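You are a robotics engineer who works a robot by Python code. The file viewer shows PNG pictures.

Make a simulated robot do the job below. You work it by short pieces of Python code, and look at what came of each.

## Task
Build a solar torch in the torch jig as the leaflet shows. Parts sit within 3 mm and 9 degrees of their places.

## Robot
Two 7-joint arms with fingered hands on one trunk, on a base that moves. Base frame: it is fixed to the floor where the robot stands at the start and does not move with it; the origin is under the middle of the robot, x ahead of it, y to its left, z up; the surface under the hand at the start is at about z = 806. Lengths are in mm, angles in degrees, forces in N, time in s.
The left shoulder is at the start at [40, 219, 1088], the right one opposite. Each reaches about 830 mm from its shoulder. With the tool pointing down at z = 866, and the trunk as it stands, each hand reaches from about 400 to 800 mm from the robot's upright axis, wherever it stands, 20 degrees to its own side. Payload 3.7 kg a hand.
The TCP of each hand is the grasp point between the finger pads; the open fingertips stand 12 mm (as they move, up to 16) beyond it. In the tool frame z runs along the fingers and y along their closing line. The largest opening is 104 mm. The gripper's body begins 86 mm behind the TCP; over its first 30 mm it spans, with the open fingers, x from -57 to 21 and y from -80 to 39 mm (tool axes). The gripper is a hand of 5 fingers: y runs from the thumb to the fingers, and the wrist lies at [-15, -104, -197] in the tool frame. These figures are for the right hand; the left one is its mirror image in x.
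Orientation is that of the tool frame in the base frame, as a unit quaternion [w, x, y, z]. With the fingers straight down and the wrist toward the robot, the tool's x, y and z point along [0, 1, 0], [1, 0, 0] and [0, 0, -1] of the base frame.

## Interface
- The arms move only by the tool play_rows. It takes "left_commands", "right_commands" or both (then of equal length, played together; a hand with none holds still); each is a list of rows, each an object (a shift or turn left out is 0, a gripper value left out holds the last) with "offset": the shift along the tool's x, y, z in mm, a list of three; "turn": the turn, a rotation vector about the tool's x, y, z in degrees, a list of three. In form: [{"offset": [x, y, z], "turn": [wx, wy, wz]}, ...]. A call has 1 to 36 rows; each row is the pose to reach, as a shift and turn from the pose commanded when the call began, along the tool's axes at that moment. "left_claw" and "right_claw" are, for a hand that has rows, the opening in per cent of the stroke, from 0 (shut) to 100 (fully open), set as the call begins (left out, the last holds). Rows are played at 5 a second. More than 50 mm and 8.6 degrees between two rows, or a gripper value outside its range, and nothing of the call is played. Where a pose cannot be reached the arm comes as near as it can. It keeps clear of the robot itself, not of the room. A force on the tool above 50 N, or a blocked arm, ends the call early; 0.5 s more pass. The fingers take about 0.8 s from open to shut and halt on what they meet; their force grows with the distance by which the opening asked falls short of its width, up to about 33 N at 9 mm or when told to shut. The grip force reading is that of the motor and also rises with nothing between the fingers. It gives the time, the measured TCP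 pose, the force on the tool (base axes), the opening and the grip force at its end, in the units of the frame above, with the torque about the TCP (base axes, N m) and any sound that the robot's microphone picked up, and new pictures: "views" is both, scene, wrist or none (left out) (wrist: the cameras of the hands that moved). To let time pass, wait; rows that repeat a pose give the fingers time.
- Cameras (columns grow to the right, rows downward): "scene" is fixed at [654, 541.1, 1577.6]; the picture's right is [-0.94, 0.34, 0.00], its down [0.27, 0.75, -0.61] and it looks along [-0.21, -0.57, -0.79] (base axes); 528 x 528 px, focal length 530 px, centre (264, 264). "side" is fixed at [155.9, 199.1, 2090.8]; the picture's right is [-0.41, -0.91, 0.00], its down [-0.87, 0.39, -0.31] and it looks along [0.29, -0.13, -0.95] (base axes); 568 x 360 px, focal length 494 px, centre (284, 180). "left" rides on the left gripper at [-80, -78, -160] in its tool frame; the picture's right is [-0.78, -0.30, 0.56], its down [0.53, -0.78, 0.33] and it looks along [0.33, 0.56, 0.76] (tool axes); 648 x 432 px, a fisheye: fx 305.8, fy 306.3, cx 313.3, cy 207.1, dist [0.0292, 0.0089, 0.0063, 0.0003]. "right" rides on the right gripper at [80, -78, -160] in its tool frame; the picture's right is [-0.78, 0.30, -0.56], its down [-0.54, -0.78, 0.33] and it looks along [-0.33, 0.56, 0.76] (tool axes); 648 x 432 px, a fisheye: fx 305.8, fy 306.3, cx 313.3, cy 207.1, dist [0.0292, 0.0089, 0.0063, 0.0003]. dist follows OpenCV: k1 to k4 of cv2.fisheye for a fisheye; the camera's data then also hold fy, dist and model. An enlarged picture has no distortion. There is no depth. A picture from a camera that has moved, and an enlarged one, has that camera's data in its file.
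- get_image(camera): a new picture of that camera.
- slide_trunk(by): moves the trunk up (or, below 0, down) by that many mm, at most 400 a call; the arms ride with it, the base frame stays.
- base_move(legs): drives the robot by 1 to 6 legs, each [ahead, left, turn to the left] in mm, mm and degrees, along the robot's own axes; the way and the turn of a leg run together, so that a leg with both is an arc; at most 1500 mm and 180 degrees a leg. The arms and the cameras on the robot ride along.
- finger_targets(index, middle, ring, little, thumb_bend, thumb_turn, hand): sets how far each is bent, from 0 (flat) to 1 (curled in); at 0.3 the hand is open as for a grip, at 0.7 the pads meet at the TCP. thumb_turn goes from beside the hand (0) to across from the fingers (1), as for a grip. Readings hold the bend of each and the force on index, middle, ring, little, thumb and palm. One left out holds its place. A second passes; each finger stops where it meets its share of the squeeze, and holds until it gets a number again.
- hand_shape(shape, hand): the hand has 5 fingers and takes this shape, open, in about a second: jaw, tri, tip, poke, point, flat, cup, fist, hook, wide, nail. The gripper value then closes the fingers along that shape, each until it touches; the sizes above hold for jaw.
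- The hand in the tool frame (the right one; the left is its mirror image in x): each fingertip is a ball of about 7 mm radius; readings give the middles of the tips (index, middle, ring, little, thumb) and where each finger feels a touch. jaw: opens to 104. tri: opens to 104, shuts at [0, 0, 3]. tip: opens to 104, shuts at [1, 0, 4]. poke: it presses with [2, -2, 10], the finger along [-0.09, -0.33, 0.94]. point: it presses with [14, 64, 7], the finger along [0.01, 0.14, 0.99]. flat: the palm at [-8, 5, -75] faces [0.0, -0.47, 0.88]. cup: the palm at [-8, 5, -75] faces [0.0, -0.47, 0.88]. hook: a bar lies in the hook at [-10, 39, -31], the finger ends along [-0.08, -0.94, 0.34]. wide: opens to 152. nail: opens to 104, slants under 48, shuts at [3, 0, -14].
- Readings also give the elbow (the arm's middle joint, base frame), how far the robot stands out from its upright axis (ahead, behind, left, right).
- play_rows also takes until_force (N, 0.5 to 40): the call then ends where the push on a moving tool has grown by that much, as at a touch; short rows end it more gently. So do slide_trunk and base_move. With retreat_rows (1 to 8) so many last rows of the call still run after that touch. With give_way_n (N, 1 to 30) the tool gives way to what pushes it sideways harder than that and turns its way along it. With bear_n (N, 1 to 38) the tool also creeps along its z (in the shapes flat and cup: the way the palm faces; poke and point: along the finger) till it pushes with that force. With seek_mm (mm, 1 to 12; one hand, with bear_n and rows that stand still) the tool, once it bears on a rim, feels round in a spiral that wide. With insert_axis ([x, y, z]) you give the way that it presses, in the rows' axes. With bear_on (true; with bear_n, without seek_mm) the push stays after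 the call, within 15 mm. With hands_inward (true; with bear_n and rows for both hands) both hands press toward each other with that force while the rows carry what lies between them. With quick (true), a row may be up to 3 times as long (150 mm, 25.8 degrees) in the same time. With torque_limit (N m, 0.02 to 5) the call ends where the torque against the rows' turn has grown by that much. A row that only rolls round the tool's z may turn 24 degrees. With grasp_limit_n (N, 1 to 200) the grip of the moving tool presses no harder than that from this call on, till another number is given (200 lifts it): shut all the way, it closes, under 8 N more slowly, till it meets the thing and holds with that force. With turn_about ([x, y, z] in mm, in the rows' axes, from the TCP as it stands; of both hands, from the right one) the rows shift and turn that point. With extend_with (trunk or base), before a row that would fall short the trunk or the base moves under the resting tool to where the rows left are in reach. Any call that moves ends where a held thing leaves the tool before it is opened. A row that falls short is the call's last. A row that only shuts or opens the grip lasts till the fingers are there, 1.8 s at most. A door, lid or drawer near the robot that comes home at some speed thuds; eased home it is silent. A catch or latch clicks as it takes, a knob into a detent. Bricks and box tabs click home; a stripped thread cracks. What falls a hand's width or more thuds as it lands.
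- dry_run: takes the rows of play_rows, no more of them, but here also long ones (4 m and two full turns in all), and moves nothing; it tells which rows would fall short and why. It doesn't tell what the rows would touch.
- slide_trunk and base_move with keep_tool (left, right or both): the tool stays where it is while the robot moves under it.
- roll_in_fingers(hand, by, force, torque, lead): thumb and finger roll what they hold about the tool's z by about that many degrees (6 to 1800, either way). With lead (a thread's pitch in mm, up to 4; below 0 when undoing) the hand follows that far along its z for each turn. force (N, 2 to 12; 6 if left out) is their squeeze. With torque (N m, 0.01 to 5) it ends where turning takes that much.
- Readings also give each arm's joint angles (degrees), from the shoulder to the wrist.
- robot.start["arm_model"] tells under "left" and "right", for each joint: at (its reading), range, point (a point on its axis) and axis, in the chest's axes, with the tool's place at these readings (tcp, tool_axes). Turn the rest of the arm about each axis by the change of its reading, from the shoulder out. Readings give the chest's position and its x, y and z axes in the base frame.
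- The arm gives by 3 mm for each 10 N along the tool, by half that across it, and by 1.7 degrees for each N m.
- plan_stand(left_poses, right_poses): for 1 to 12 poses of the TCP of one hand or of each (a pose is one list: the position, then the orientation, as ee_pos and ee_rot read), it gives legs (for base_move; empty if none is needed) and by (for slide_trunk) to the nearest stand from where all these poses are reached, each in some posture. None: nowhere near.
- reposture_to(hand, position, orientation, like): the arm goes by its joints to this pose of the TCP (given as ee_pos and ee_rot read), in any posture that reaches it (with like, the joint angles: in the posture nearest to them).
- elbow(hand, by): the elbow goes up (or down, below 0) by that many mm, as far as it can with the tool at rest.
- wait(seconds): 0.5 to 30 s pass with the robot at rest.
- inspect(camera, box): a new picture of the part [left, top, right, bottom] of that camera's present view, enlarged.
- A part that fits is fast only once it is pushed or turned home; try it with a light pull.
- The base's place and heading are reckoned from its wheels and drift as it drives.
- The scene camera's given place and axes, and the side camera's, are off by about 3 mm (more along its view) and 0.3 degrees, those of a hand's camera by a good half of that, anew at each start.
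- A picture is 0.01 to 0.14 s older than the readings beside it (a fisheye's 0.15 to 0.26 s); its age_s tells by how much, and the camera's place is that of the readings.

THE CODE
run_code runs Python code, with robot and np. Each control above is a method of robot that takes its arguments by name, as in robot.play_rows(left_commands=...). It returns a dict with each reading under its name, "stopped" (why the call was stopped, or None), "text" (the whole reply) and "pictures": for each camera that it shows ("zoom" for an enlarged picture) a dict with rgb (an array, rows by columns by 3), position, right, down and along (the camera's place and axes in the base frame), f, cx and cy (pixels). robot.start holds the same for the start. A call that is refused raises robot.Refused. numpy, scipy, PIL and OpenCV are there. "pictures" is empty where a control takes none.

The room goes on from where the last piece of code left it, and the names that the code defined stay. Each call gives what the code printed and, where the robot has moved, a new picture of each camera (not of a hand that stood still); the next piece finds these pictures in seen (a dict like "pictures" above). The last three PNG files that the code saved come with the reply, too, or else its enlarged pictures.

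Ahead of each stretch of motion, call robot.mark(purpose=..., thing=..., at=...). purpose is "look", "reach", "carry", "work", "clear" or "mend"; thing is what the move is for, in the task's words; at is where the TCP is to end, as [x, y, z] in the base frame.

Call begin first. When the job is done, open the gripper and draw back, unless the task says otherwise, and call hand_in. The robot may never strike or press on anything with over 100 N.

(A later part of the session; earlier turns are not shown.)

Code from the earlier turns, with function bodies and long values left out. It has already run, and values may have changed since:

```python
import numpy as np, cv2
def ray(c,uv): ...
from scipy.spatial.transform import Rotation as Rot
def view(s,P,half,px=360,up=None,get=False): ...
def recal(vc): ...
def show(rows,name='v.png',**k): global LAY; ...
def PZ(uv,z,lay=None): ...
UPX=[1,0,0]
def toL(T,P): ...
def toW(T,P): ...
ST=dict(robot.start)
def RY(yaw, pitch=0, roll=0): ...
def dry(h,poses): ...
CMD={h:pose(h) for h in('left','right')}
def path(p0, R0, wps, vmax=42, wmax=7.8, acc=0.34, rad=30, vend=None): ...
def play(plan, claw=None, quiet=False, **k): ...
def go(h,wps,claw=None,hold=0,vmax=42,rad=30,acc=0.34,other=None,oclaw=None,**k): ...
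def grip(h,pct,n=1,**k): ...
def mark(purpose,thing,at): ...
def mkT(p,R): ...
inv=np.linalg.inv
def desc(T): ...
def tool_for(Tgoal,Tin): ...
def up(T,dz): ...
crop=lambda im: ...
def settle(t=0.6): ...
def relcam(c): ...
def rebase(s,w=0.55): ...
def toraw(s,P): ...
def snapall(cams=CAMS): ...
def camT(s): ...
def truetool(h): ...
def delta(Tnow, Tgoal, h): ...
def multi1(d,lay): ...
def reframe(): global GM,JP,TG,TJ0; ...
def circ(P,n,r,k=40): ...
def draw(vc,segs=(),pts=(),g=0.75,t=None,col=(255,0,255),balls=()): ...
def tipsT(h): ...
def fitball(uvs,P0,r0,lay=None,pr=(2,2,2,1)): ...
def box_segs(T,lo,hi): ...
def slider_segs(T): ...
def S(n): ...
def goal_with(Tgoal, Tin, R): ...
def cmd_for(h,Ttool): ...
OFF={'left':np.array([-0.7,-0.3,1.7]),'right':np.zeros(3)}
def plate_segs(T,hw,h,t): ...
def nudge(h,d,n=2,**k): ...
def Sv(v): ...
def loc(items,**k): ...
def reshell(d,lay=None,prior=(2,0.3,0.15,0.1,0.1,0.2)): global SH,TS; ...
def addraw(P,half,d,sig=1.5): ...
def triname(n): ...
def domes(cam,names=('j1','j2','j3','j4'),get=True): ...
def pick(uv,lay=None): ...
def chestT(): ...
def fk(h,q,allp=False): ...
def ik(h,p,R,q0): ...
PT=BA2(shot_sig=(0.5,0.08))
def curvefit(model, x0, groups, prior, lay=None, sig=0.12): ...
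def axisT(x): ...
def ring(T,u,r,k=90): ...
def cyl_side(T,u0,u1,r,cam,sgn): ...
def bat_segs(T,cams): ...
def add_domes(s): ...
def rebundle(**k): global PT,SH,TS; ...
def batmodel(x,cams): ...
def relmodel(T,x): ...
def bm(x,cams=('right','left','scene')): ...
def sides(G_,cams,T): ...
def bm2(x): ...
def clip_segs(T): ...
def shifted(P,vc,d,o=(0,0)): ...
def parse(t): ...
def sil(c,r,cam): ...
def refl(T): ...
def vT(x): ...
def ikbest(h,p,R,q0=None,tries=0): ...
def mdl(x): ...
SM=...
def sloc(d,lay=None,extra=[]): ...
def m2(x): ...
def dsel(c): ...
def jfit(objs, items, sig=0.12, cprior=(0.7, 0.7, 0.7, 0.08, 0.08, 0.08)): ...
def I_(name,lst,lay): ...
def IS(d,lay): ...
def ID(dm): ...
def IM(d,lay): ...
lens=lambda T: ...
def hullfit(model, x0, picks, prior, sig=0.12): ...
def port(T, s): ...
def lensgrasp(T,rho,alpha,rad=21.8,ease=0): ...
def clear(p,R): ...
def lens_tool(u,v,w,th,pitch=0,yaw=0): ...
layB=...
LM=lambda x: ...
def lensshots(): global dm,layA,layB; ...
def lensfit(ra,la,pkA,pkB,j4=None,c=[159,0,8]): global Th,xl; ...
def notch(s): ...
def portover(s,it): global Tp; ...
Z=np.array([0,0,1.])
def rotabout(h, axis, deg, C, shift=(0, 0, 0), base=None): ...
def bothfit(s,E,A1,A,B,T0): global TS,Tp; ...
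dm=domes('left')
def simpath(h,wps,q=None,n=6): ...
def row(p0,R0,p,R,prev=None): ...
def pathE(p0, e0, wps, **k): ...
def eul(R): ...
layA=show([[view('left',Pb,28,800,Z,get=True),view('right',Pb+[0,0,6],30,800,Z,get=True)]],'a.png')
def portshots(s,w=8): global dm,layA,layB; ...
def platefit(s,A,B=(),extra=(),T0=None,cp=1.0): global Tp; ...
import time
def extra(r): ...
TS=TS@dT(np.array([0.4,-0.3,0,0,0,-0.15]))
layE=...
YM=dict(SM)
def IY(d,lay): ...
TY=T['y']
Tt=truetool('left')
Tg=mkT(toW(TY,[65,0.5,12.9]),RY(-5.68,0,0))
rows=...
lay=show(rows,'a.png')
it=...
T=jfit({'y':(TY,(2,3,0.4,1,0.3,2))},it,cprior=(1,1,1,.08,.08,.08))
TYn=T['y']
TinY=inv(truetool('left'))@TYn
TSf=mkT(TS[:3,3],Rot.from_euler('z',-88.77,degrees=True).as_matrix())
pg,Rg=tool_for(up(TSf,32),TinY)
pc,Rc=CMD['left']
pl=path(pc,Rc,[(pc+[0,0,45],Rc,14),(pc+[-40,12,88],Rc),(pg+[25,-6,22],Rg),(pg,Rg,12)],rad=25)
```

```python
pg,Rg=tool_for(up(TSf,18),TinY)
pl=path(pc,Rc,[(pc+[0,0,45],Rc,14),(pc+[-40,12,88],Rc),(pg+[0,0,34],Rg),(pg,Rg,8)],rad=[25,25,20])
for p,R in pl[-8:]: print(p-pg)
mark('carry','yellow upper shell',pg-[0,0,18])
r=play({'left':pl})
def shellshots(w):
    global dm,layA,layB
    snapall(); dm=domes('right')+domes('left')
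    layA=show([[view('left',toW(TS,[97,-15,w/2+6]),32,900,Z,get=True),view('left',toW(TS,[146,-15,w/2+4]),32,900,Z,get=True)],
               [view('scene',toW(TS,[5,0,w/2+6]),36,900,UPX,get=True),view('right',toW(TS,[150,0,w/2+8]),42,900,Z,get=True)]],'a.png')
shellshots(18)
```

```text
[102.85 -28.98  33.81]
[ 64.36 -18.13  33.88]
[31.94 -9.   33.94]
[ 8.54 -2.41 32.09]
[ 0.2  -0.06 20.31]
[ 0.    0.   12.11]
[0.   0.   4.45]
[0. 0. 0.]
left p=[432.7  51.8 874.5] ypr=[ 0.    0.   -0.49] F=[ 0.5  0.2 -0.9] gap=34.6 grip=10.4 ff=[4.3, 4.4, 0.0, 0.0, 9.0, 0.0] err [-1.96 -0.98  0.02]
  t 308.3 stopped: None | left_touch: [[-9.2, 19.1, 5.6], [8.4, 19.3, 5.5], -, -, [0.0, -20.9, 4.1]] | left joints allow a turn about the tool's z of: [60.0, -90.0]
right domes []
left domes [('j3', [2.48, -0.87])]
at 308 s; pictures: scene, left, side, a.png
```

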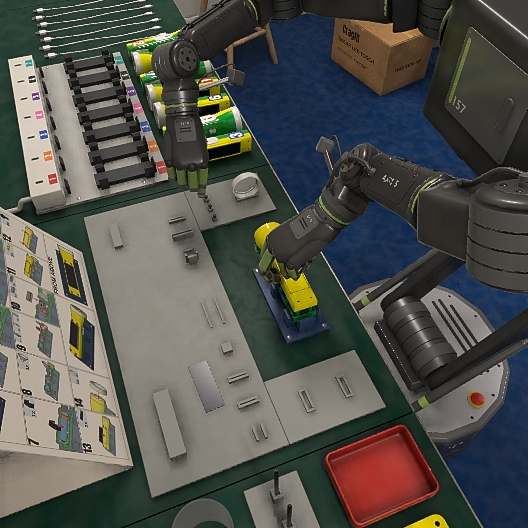

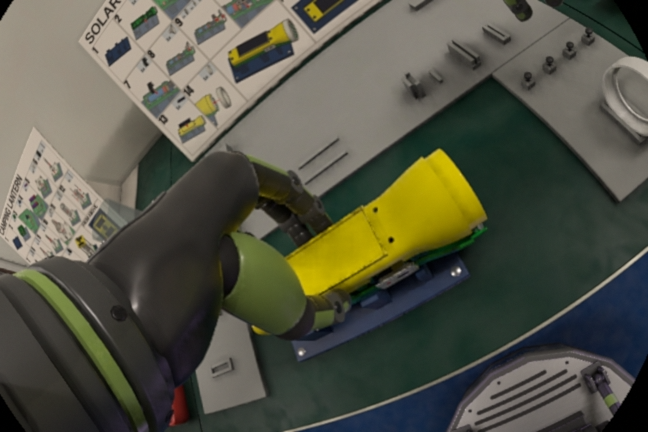

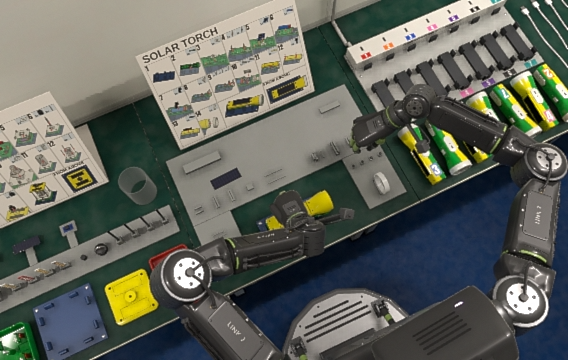

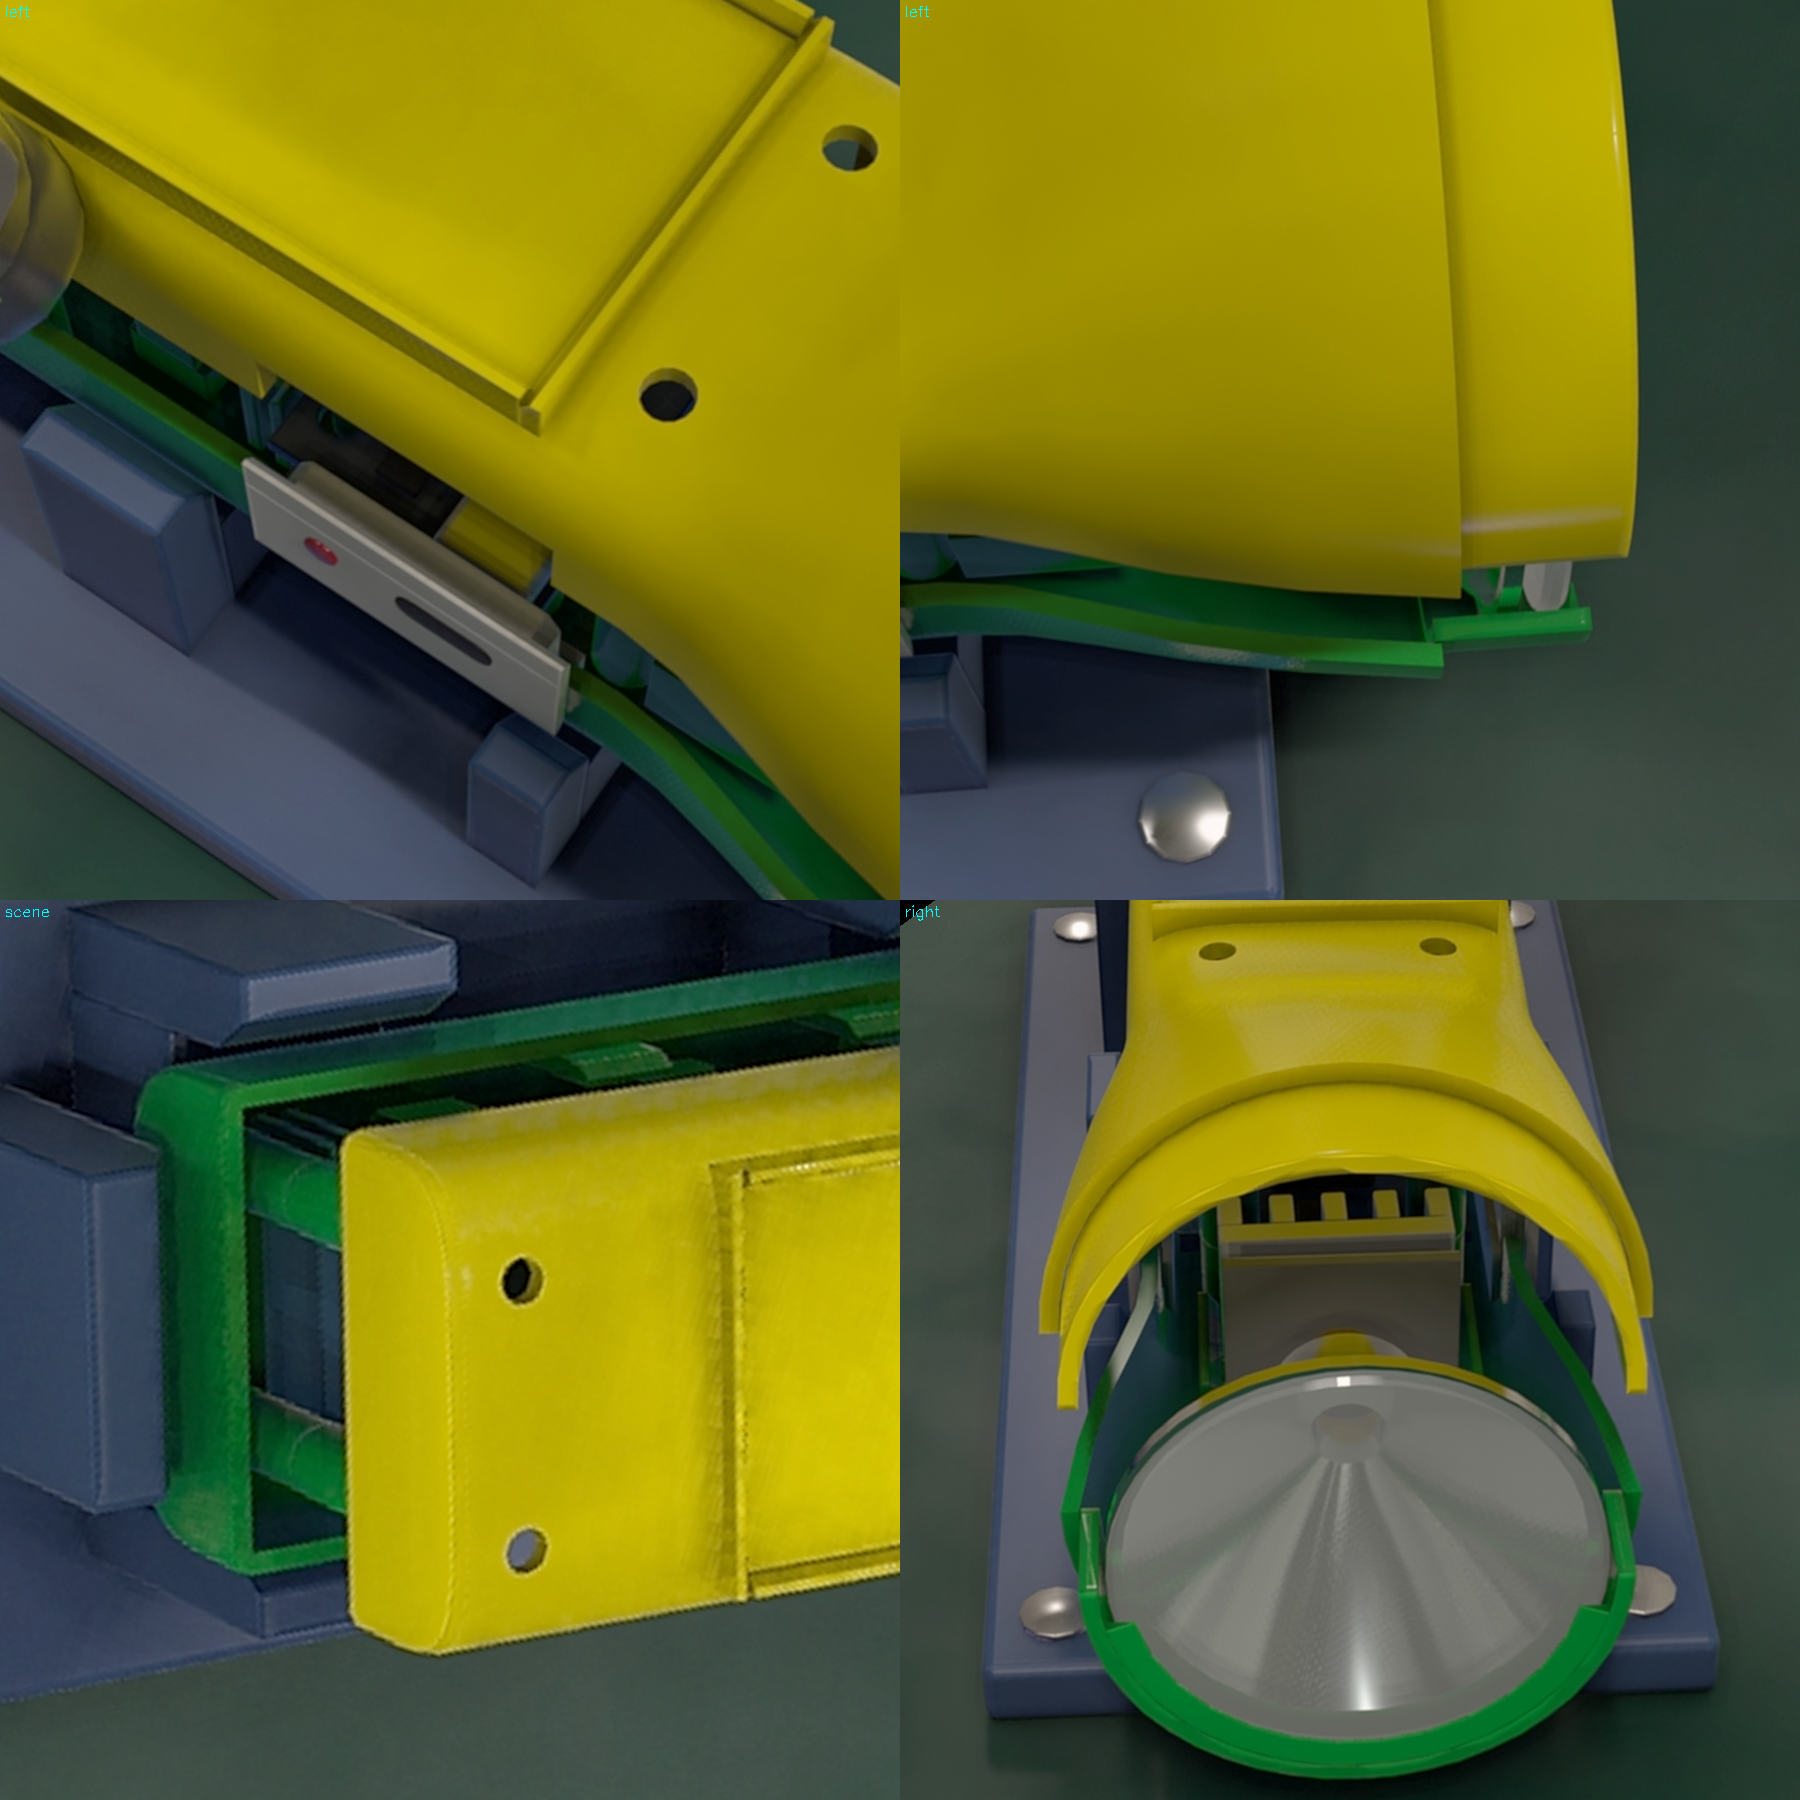

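```python
TS=TSf.copy() if False else TS
for n,u in (('crf',(853,103)),('crn',(862,551))):
    vc,uv=pick(u,layE); vc=recal(vc); d=ray(vc,uv); o=vc['position']; t=((TS[:3,3]-o)@TS[:3,2])/(d@TS[:3,2]); SM[n]=tuple(toL(TS,o+t*d)); print(n,np.round(SM[n],2))
it=ID(dm)+[(None,PT['j4'],pick(u,layA)) for u in ((1184,817),(1053,1612))]+[(None,PT['j3'],pick((1077,927),layA))]
it+=IY({'ff':[(850,147),(1438,946)],'fn':[(668,394),(1217,951)],'nnr':(256,397),'nnf':(551,586),'Ffn':(540,412),'Fff':(833,21),'hn':[(1460,598),(1039,1333)],'tn':[(1628,556),(1057,1409)],'hf':(1653,1316),'tf':(1647,1391),'rf':(521,1279),'rn':(525,1549)},layA)
it+=IM({'hn':[(1443,665),(1062,1514)],'tn':[(1591,627),(1083,1593)],'hf':(1642,1494),'tf':(1636,1574),'crf':(243,1108),'crn':(253,1553)},layA)
T=jfit({'y':(up(TSf,18),(3,3,3,3,2,2)),'s':(TS,(0.2,0.2,0.3,0.5,0.15,0.1))},it,cprior=(1.2,1.2,1.2,.1,.1,.1))
Ty=T['y']; TS=T['s']; print(desc(TS)); print('yellow in green',desc(inv(TS)@Ty))
print(toL(TS,toW(Ty,np.array([[0,20.5,0],[0,-20.5,0],[96,20.5,0],[96,-20.5,0],[162.7,26,0],[162.7,-26,0]]))))
print('in hand',desc(inv(inv(truetool('left'))@Ty)))
```

```text
crf [-5.13 18.15 -0.  ]
crn [ -5.12 -19.23   0.  ]
 shot left [-1.42 -1.02 -1.54 -0.33 -0.01  0.16]
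 shot right [-1.2  -0.9   0.46 -0.05  0.18  0.03]
  y d [ 0.62 -0.14 -0.16  0.07 -1.54 -0.26] sd [0.12 0.11 0.19 0.19 0.12 0.07]
  s d [ 0.09  0.06 -0.15 -0.16  0.14 -0.02] sd [0.09 0.09 0.17 0.19 0.1  0.05]
 res [0.27 0.23 0.12 0.08 0.01 0.06 0.08 0.08 0.61 0.24 0.11 0.19 0.22 0.09 0.14 0.03 0.23 0.2  0.06 0.05 0.12 0.17 0.23 0.18 0.17 0.23 0.05 0.06]
p=[431.48 116.38 842.56] rot=[  0.11  -0.08 -88.79]
yellow in green p=[ 0.53 -0.16 18.  ] rot=[-0.06 -1.55 -0.24]
[[  0.61  20.34  17.98]
 [  0.44 -20.66  18.01]
 [ 96.58  19.94  20.58]
 [ 96.4  -21.06  20.62]
 [163.28  25.16  22.39]
 [163.06 -26.84  22.43]]
in hand p=[63.75  0.85 14.97] rot=[  -1.34 -178.72    0.58]
at 308 s; pictures: none, as the robot has not moved
```

```python
TSf=mkT(TS[:3,3],Rot.from_euler('z',-88.79,degrees=True).as_matrix())
pg,Rg=delta(Ty,up(TSf,9.3),'left'); print(pg-CMD['left'][0],eul(Rg))
TinY=inv(truetool('left'))@Ty
r=go('left',[(pg+[0,0,4],Rg,4),(pg,Rg,3)],rad=2,until_force=3)
shellshots(9)
```

```text
[  0.48   0.12 -10.4 ] [0.27 0.3  1.27]
left p=[434.9  54.4 863.4] ypr=[0.   0.16 0.97] F=[ 0.2 -0.1  0.2] gap=34.6 grip=9.7 ff=[4.2, 4.4, 0.0, 0.0, 8.9, 0.0] err [-0.24  1.5  -0.68]
  t 309.4 stopped: None | left_touch: [[-9.4, 18.9, 5.1], [8.4, 19.0, 4.9], -, -, [0.0, -21.0, 3.7]] | left joints allow a turn about the tool's z of: [60.0, -90.0]
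right domes []
left domes [('j3', [-0.56, 0.29])]
at 310 s; pictures: scene, left, side, a.png
```

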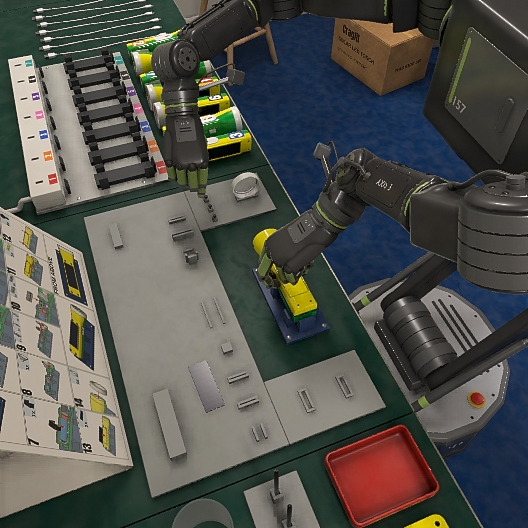

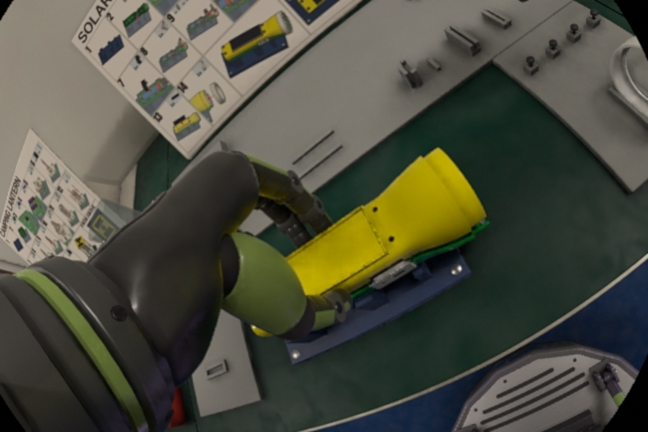

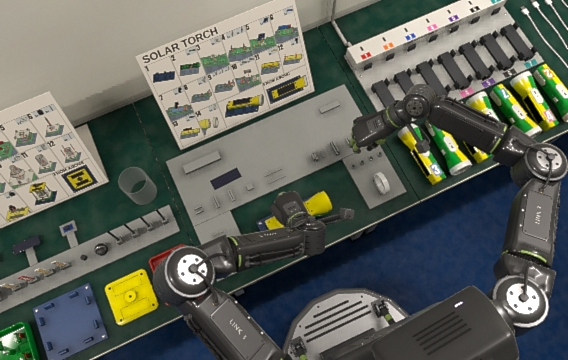

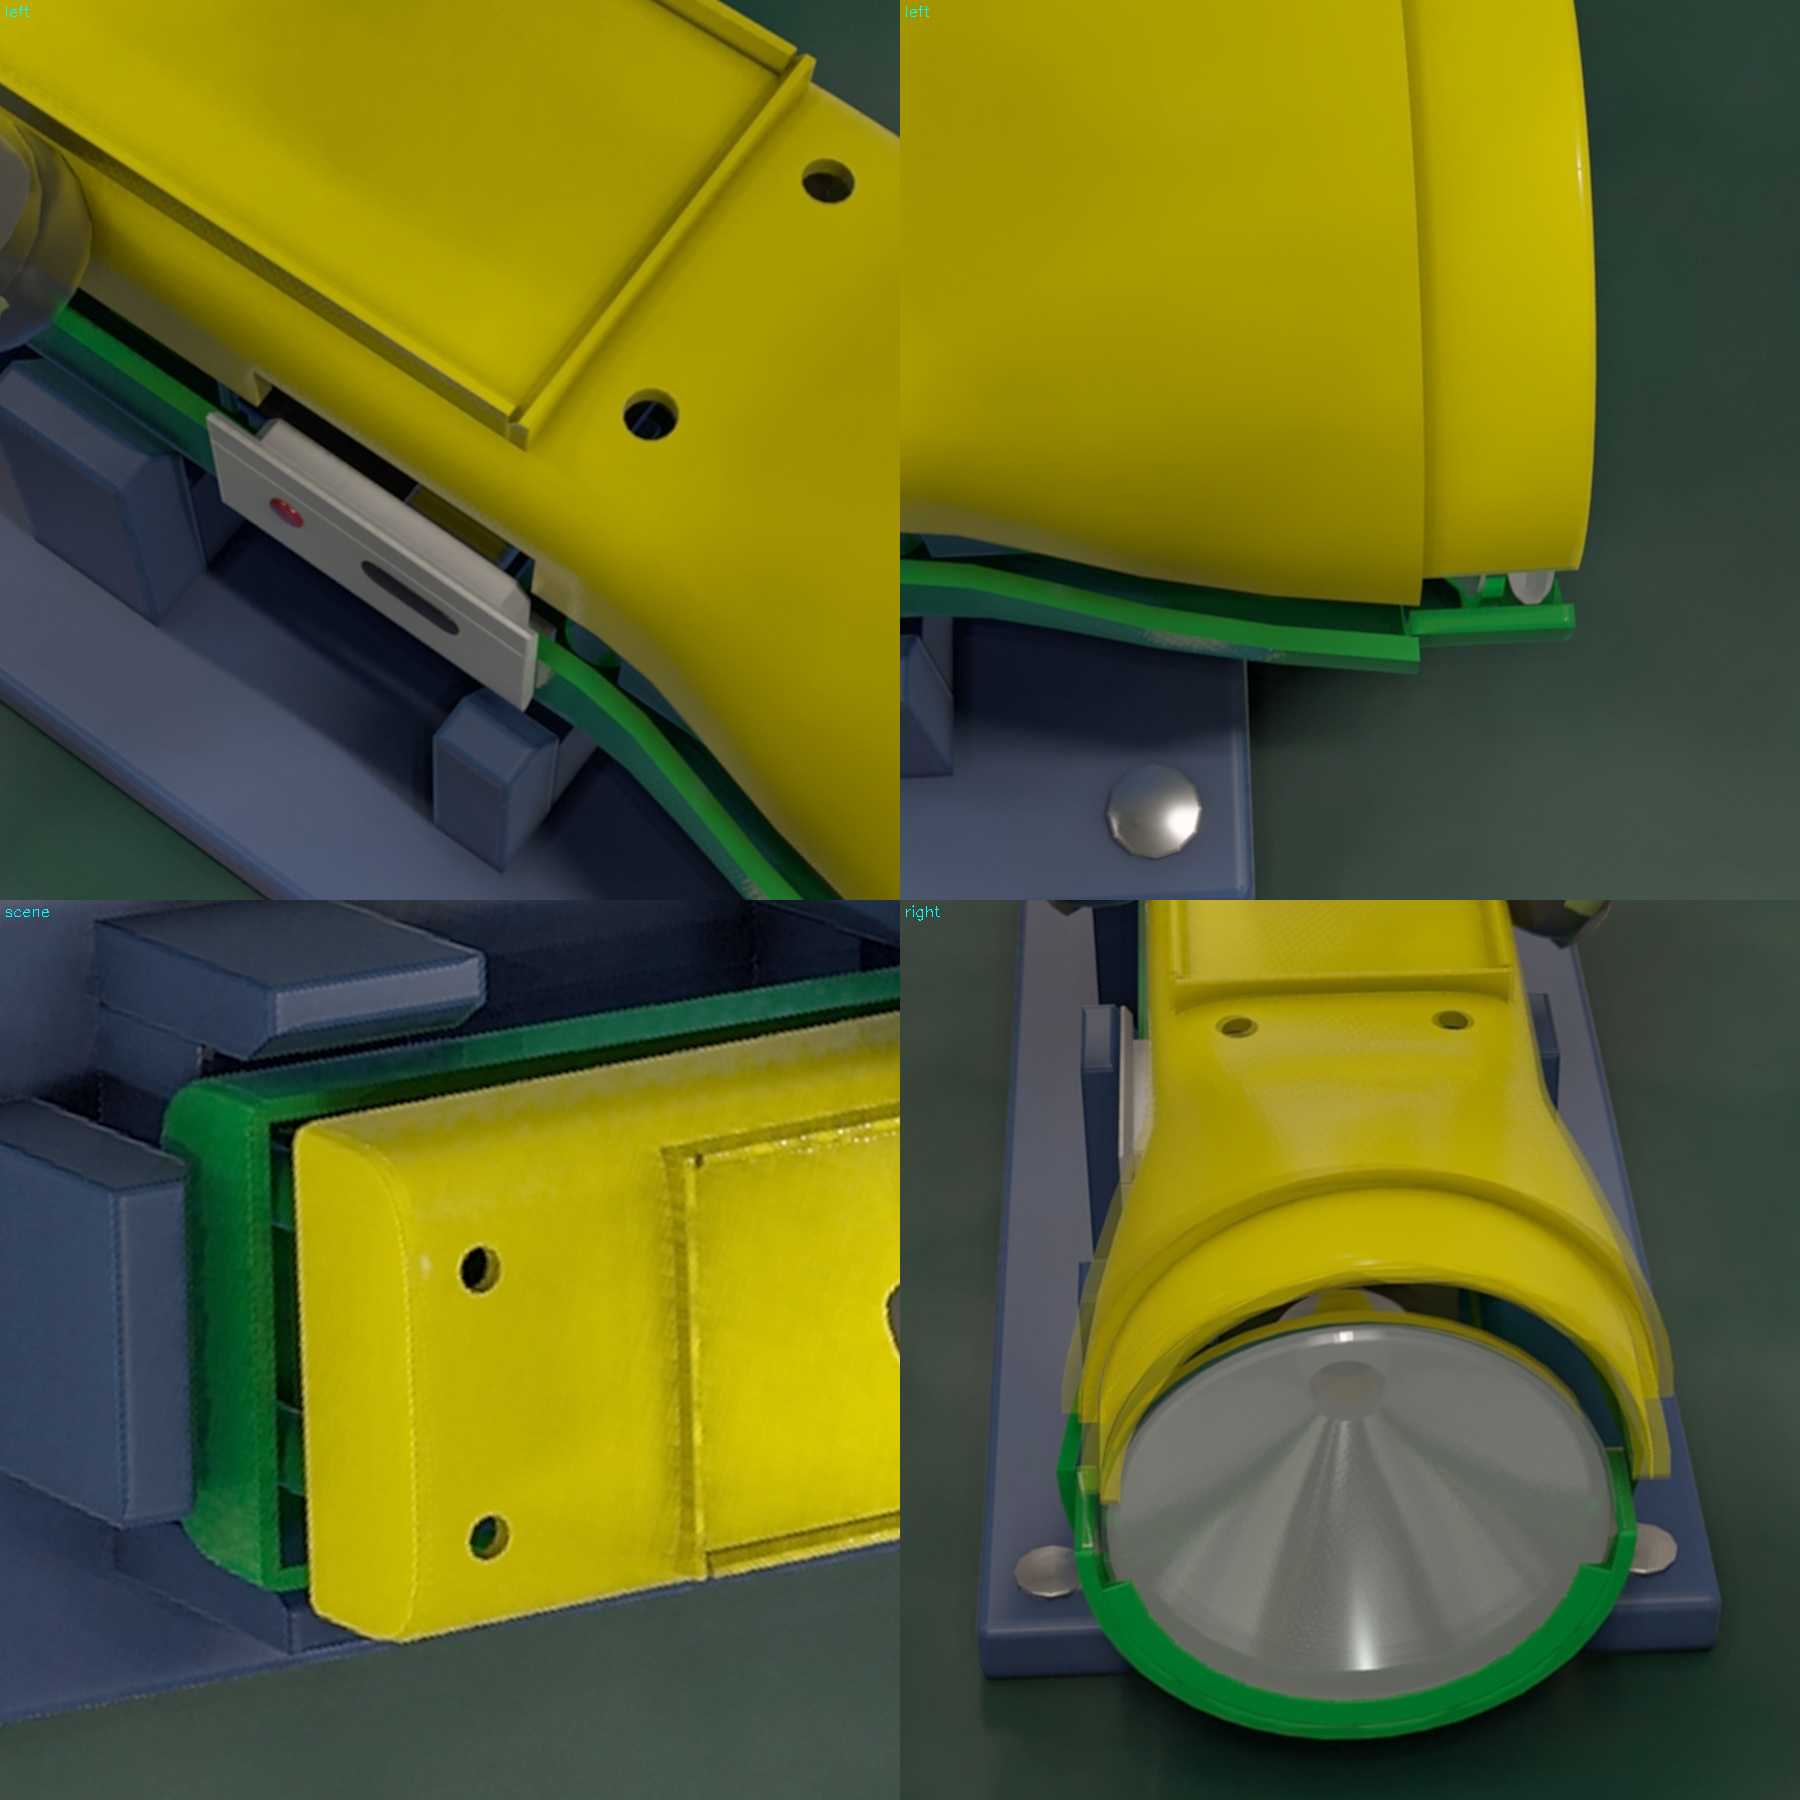

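```python
time.sleep(0.5)
shellshots(9)
```

```text
right domes []
left domes [('j3', [-0.5, 0.31])]
at 310 s; pictures: a.png
```

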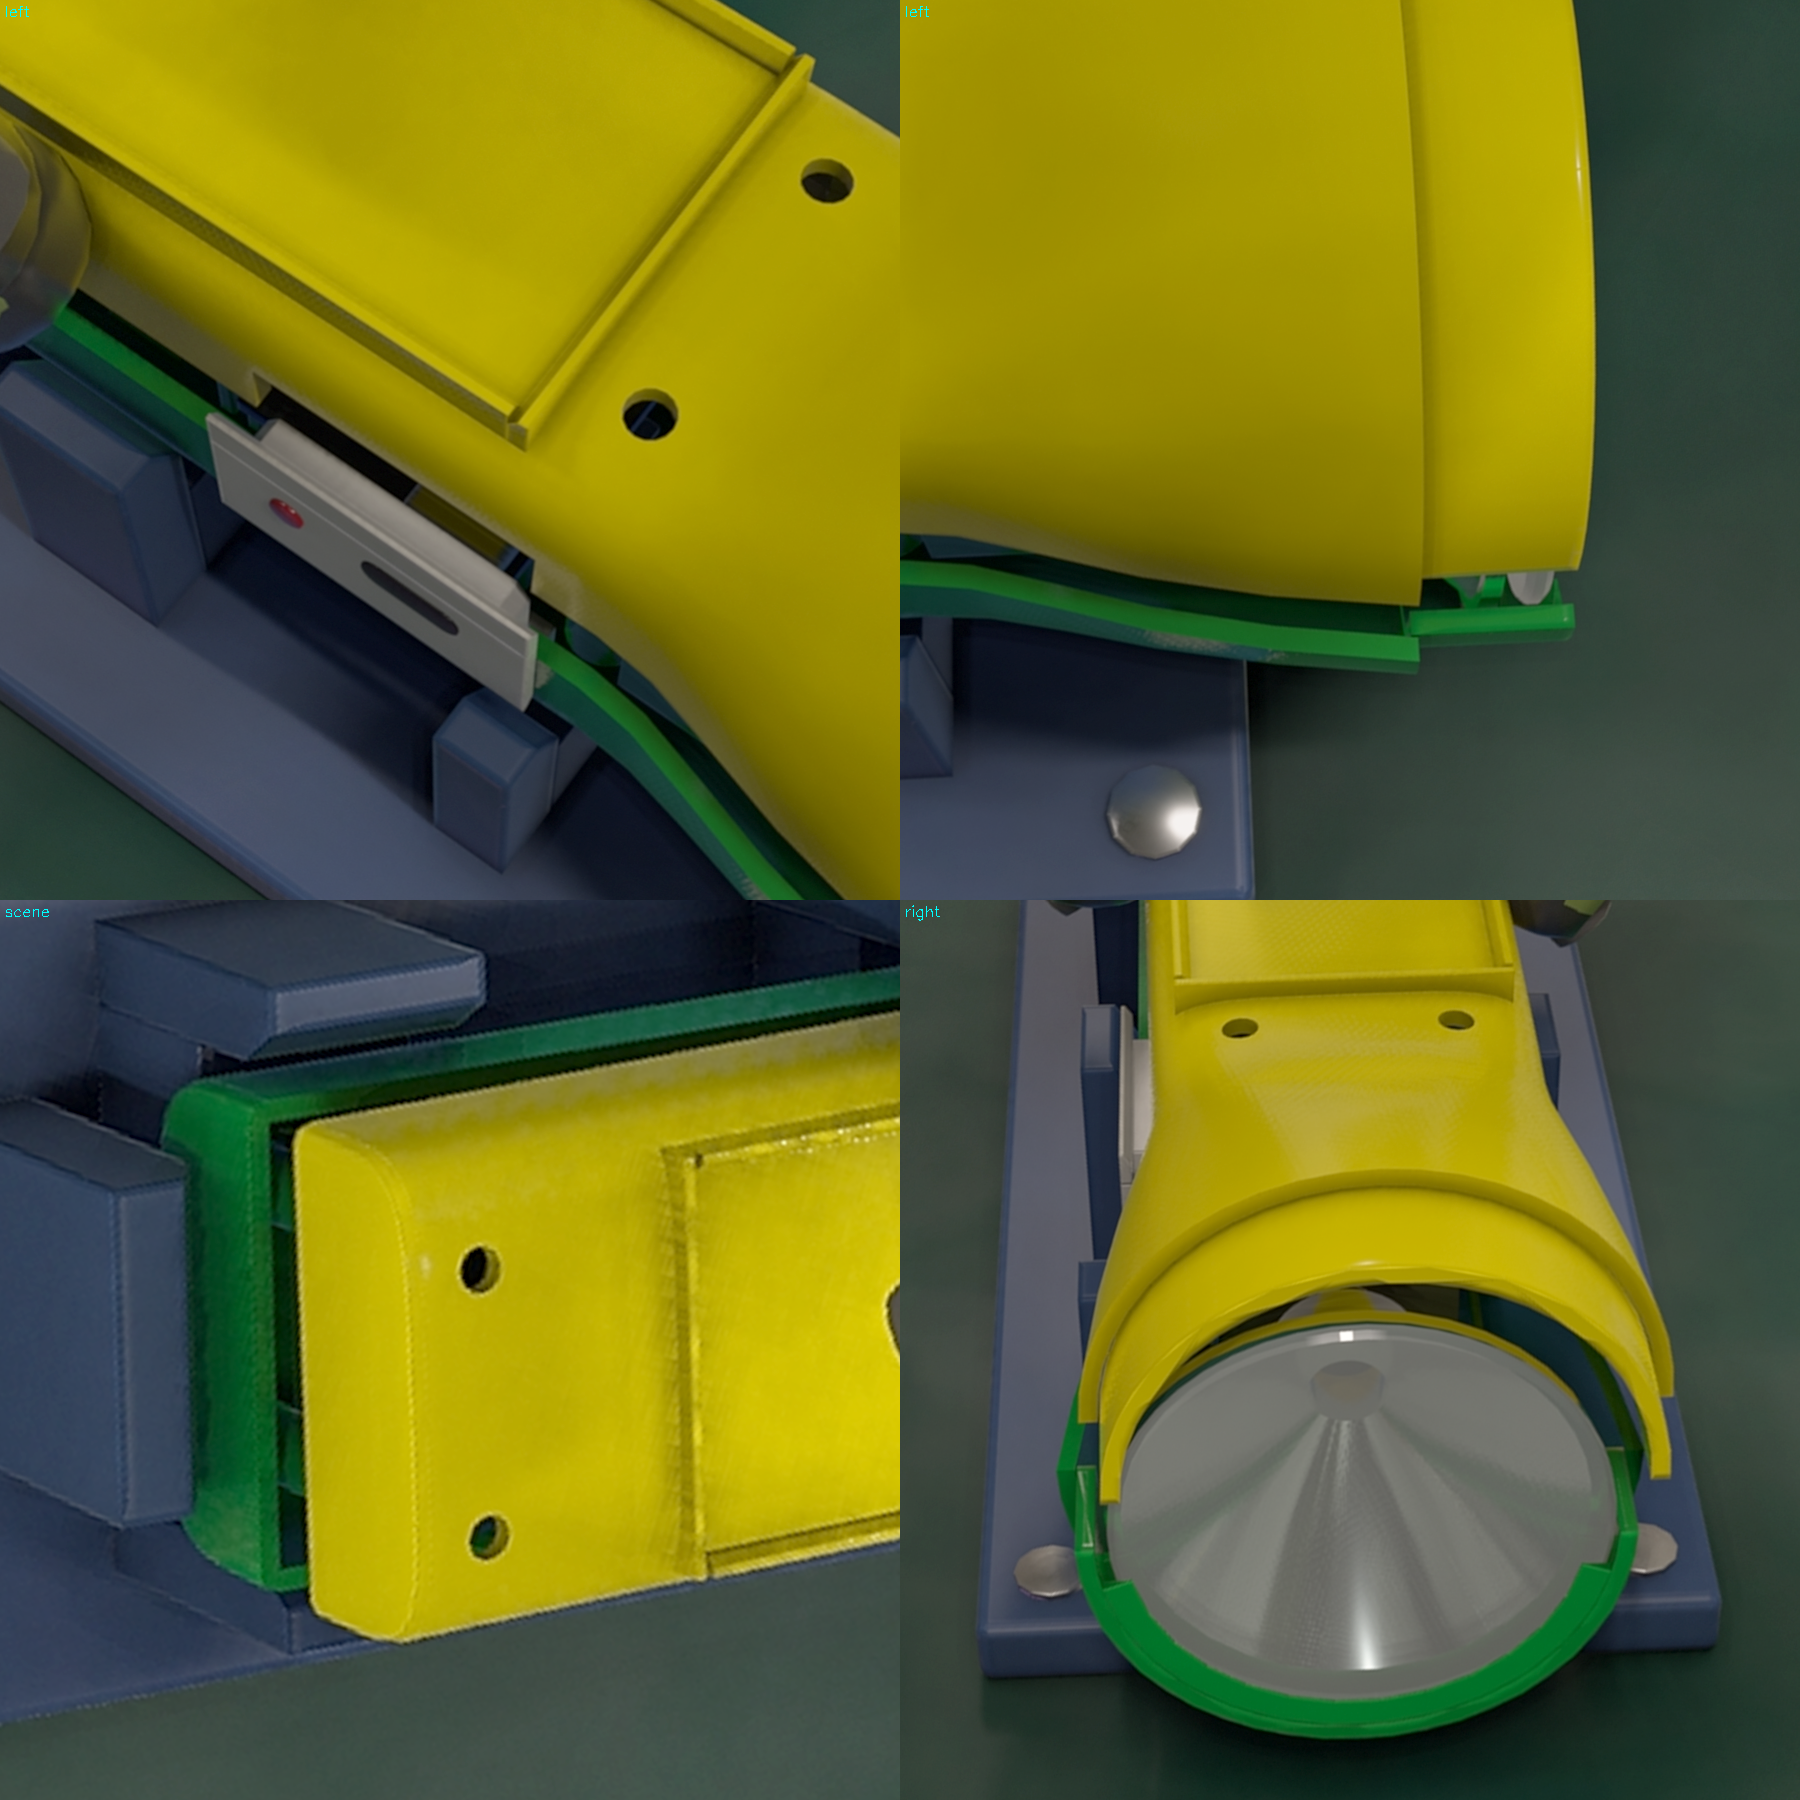

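```python
def yfit(Yp,Gp,D,T0):
    global Ty,TS
    it=ID(dm)+[(None,PT[n],pick(u,layA)) for n,u in D]+IY(Yp,layA)+IM(Gp,layA)
    T=jfit({'y':(T0,(3,3,3,3,2,2)),'s':(TS,(0.5,0.5,0.3,0.5,0.15,0.3))},it,cprior=(1.2,1.2,1.2,.15,.15,.15))
    Ty=T['y']; TS=T['s']; print(desc(TS)); print('yellow in green',desc(inv(TS)@Ty))
    print(toL(TS,toW(Ty,np.array([[0,20.5,0],[0,-20.5,0],[96,20.5,0],[96,-20.5,0],[162.7,26,0],[162.7,-26,0]]))))
    print('in hand',desc(inv(inv(truetool('left'))@Ty)))
yfit({'ff':[(827,180),(1456,1020)],'fn':[(650,414),(1240,1028)],'nnr':(254,405),'nnf':(534,591),'Ffn':(527,430),'Fff':(815,58),'hn':[(1420,606),(1078,1423)],'tn':[(1579,570),(1100,1503)],'hf':(1673,1395),'tf':(1671,1477),'rf':(480,1268),'rn':(489,1536)},
     {'hn':[(1419,660),(1058,1471)],'tn':[(1575,624),(1081,1551)],'tf':(1638,1531),'crf':(270,1123),'crn':(280,1567)},
     [('j4',(1153,812)),('j4',(1048,1570))],up(TSf,9))
```

```text
shot left [ 0.79 -0.89 -0.01 -0.08 -0.05 -0.01]
 shot right [-0.66 -0.23  0.41  0.03  0.13 -0.05]
  y d [-0.32 -0.14 -0.96  0.35  0.81  0.97] sd [0.12 0.11 0.18 0.22 0.11 0.07]
  s d [ 0.03 -0.03 -0.07  0.26 -0.02  0.05] sd [0.1  0.1  0.18 0.21 0.1  0.06]
 res [0.17 0.2  0.11 0.06 0.1  0.1  0.06 0.16 0.15 0.09 0.24 0.13 0.19 0.14 0.16 0.12 0.18 0.09 0.06 0.15 0.1  0.04 0.35 0.11 0.12 0.16]
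p=[431.45 116.35 842.49] rot=[  0.3   -0.31 -88.74]
yellow in green p=[-0.35 -0.06  8.12] rot=[-0.04  0.82  0.91]
[[ -0.67  20.44   8.11]
 [ -0.02 -20.56   8.13]
 [ 95.3   21.97   6.74]
 [ 95.96 -19.03   6.76]
 [161.9   28.53   5.78]
 [162.73 -23.47   5.81]]
in hand p=[63.48  1.53 13.81] rot=[  -3.31 -179.74    0.84]
at 310 s; pictures: none, as the robot has not moved
```

```python
lay=show([[view('scene',toW(TS,[96,20,4]),26,650,UPX,get=True),view('side',toW(TS,[96,20,4]),26,650,UPX,get=True),view('right',toW(TS,[96,20,4]),20,650,Z,get=True)]],'b.png')
```

```text
at 310 s; pictures: b.png
```

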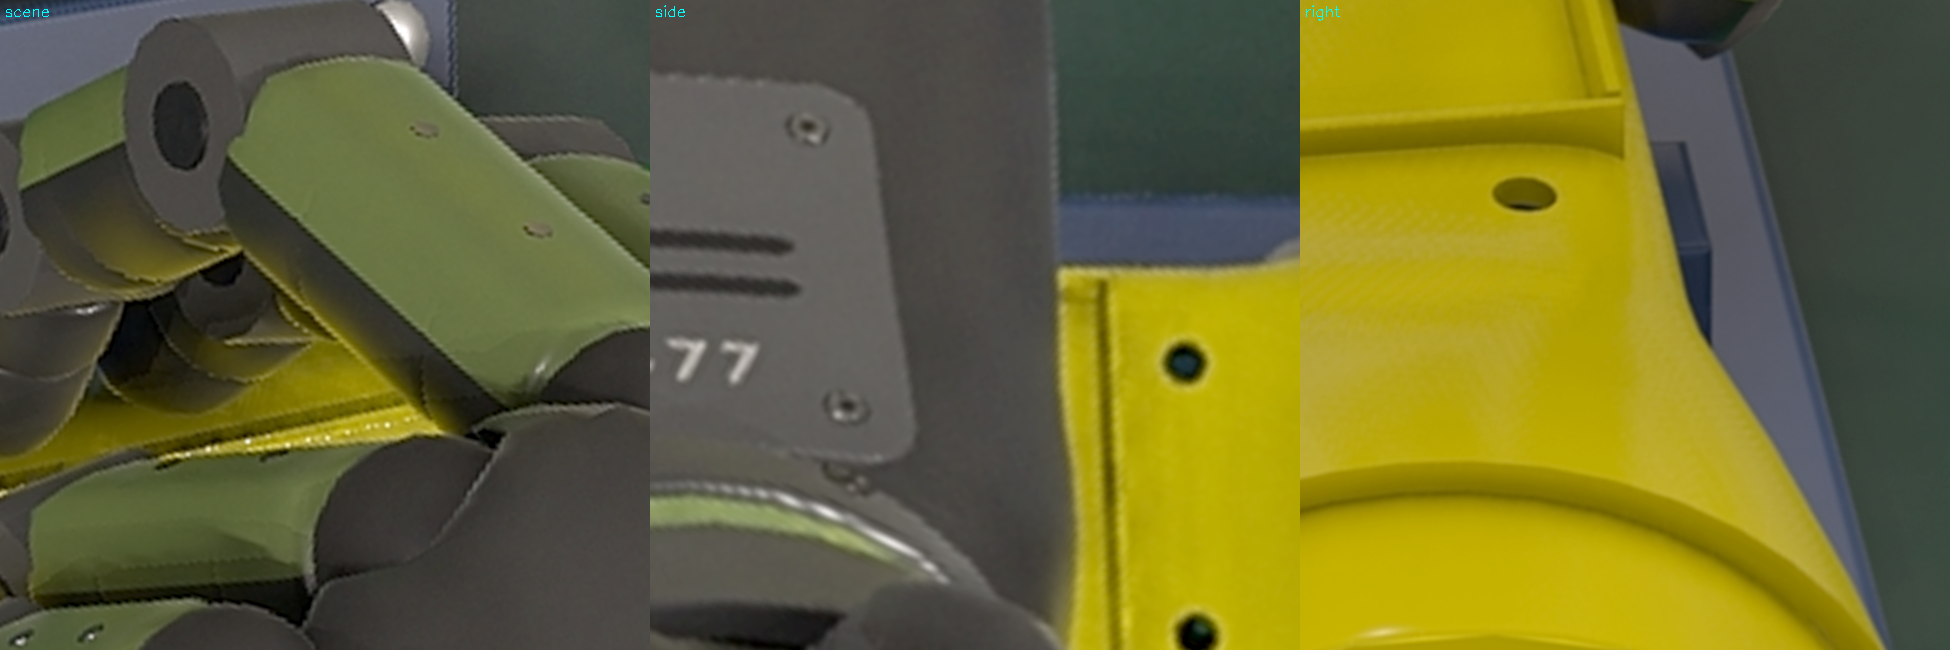

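```python
pg,Rg=delta(Ty,up(TS,7.6),'left'); print(pg-CMD['left'][0],eul(Rg),eul(CMD['left'][1]))
r=go('left',[(pg,Rg,1)],hold=1,until_force=3)
time.sleep(0.4)
shellshots(9)
```

```text
[-0.91 -0.21  0.38] [-0.65  0.25  0.46] [0.27 0.3  1.27]
left p=[433.7  53.5 863.7] ypr=[-0.49  0.08  0.24] F=[ 0.  -0.7 -1. ] gap=35.1 grip=10.1 ff=[4.4, 4.6, 0.1, 0.1, 9.3, 0.0] err [-0.53  0.81 -0.77]
  t 311.0 stopped: None | left_touch: [[-8.9, 19.6, 5.0], [9.4, 18.2, 4.9], -, -, [-1.5, -21.6, 3.7]] | left joints allow a turn about the tool's z of: [60.0, -110.0]
right domes []
left domes [('j3', [0.15, 0.3])]
at 312 s; pictures: scene, side, a.png
```

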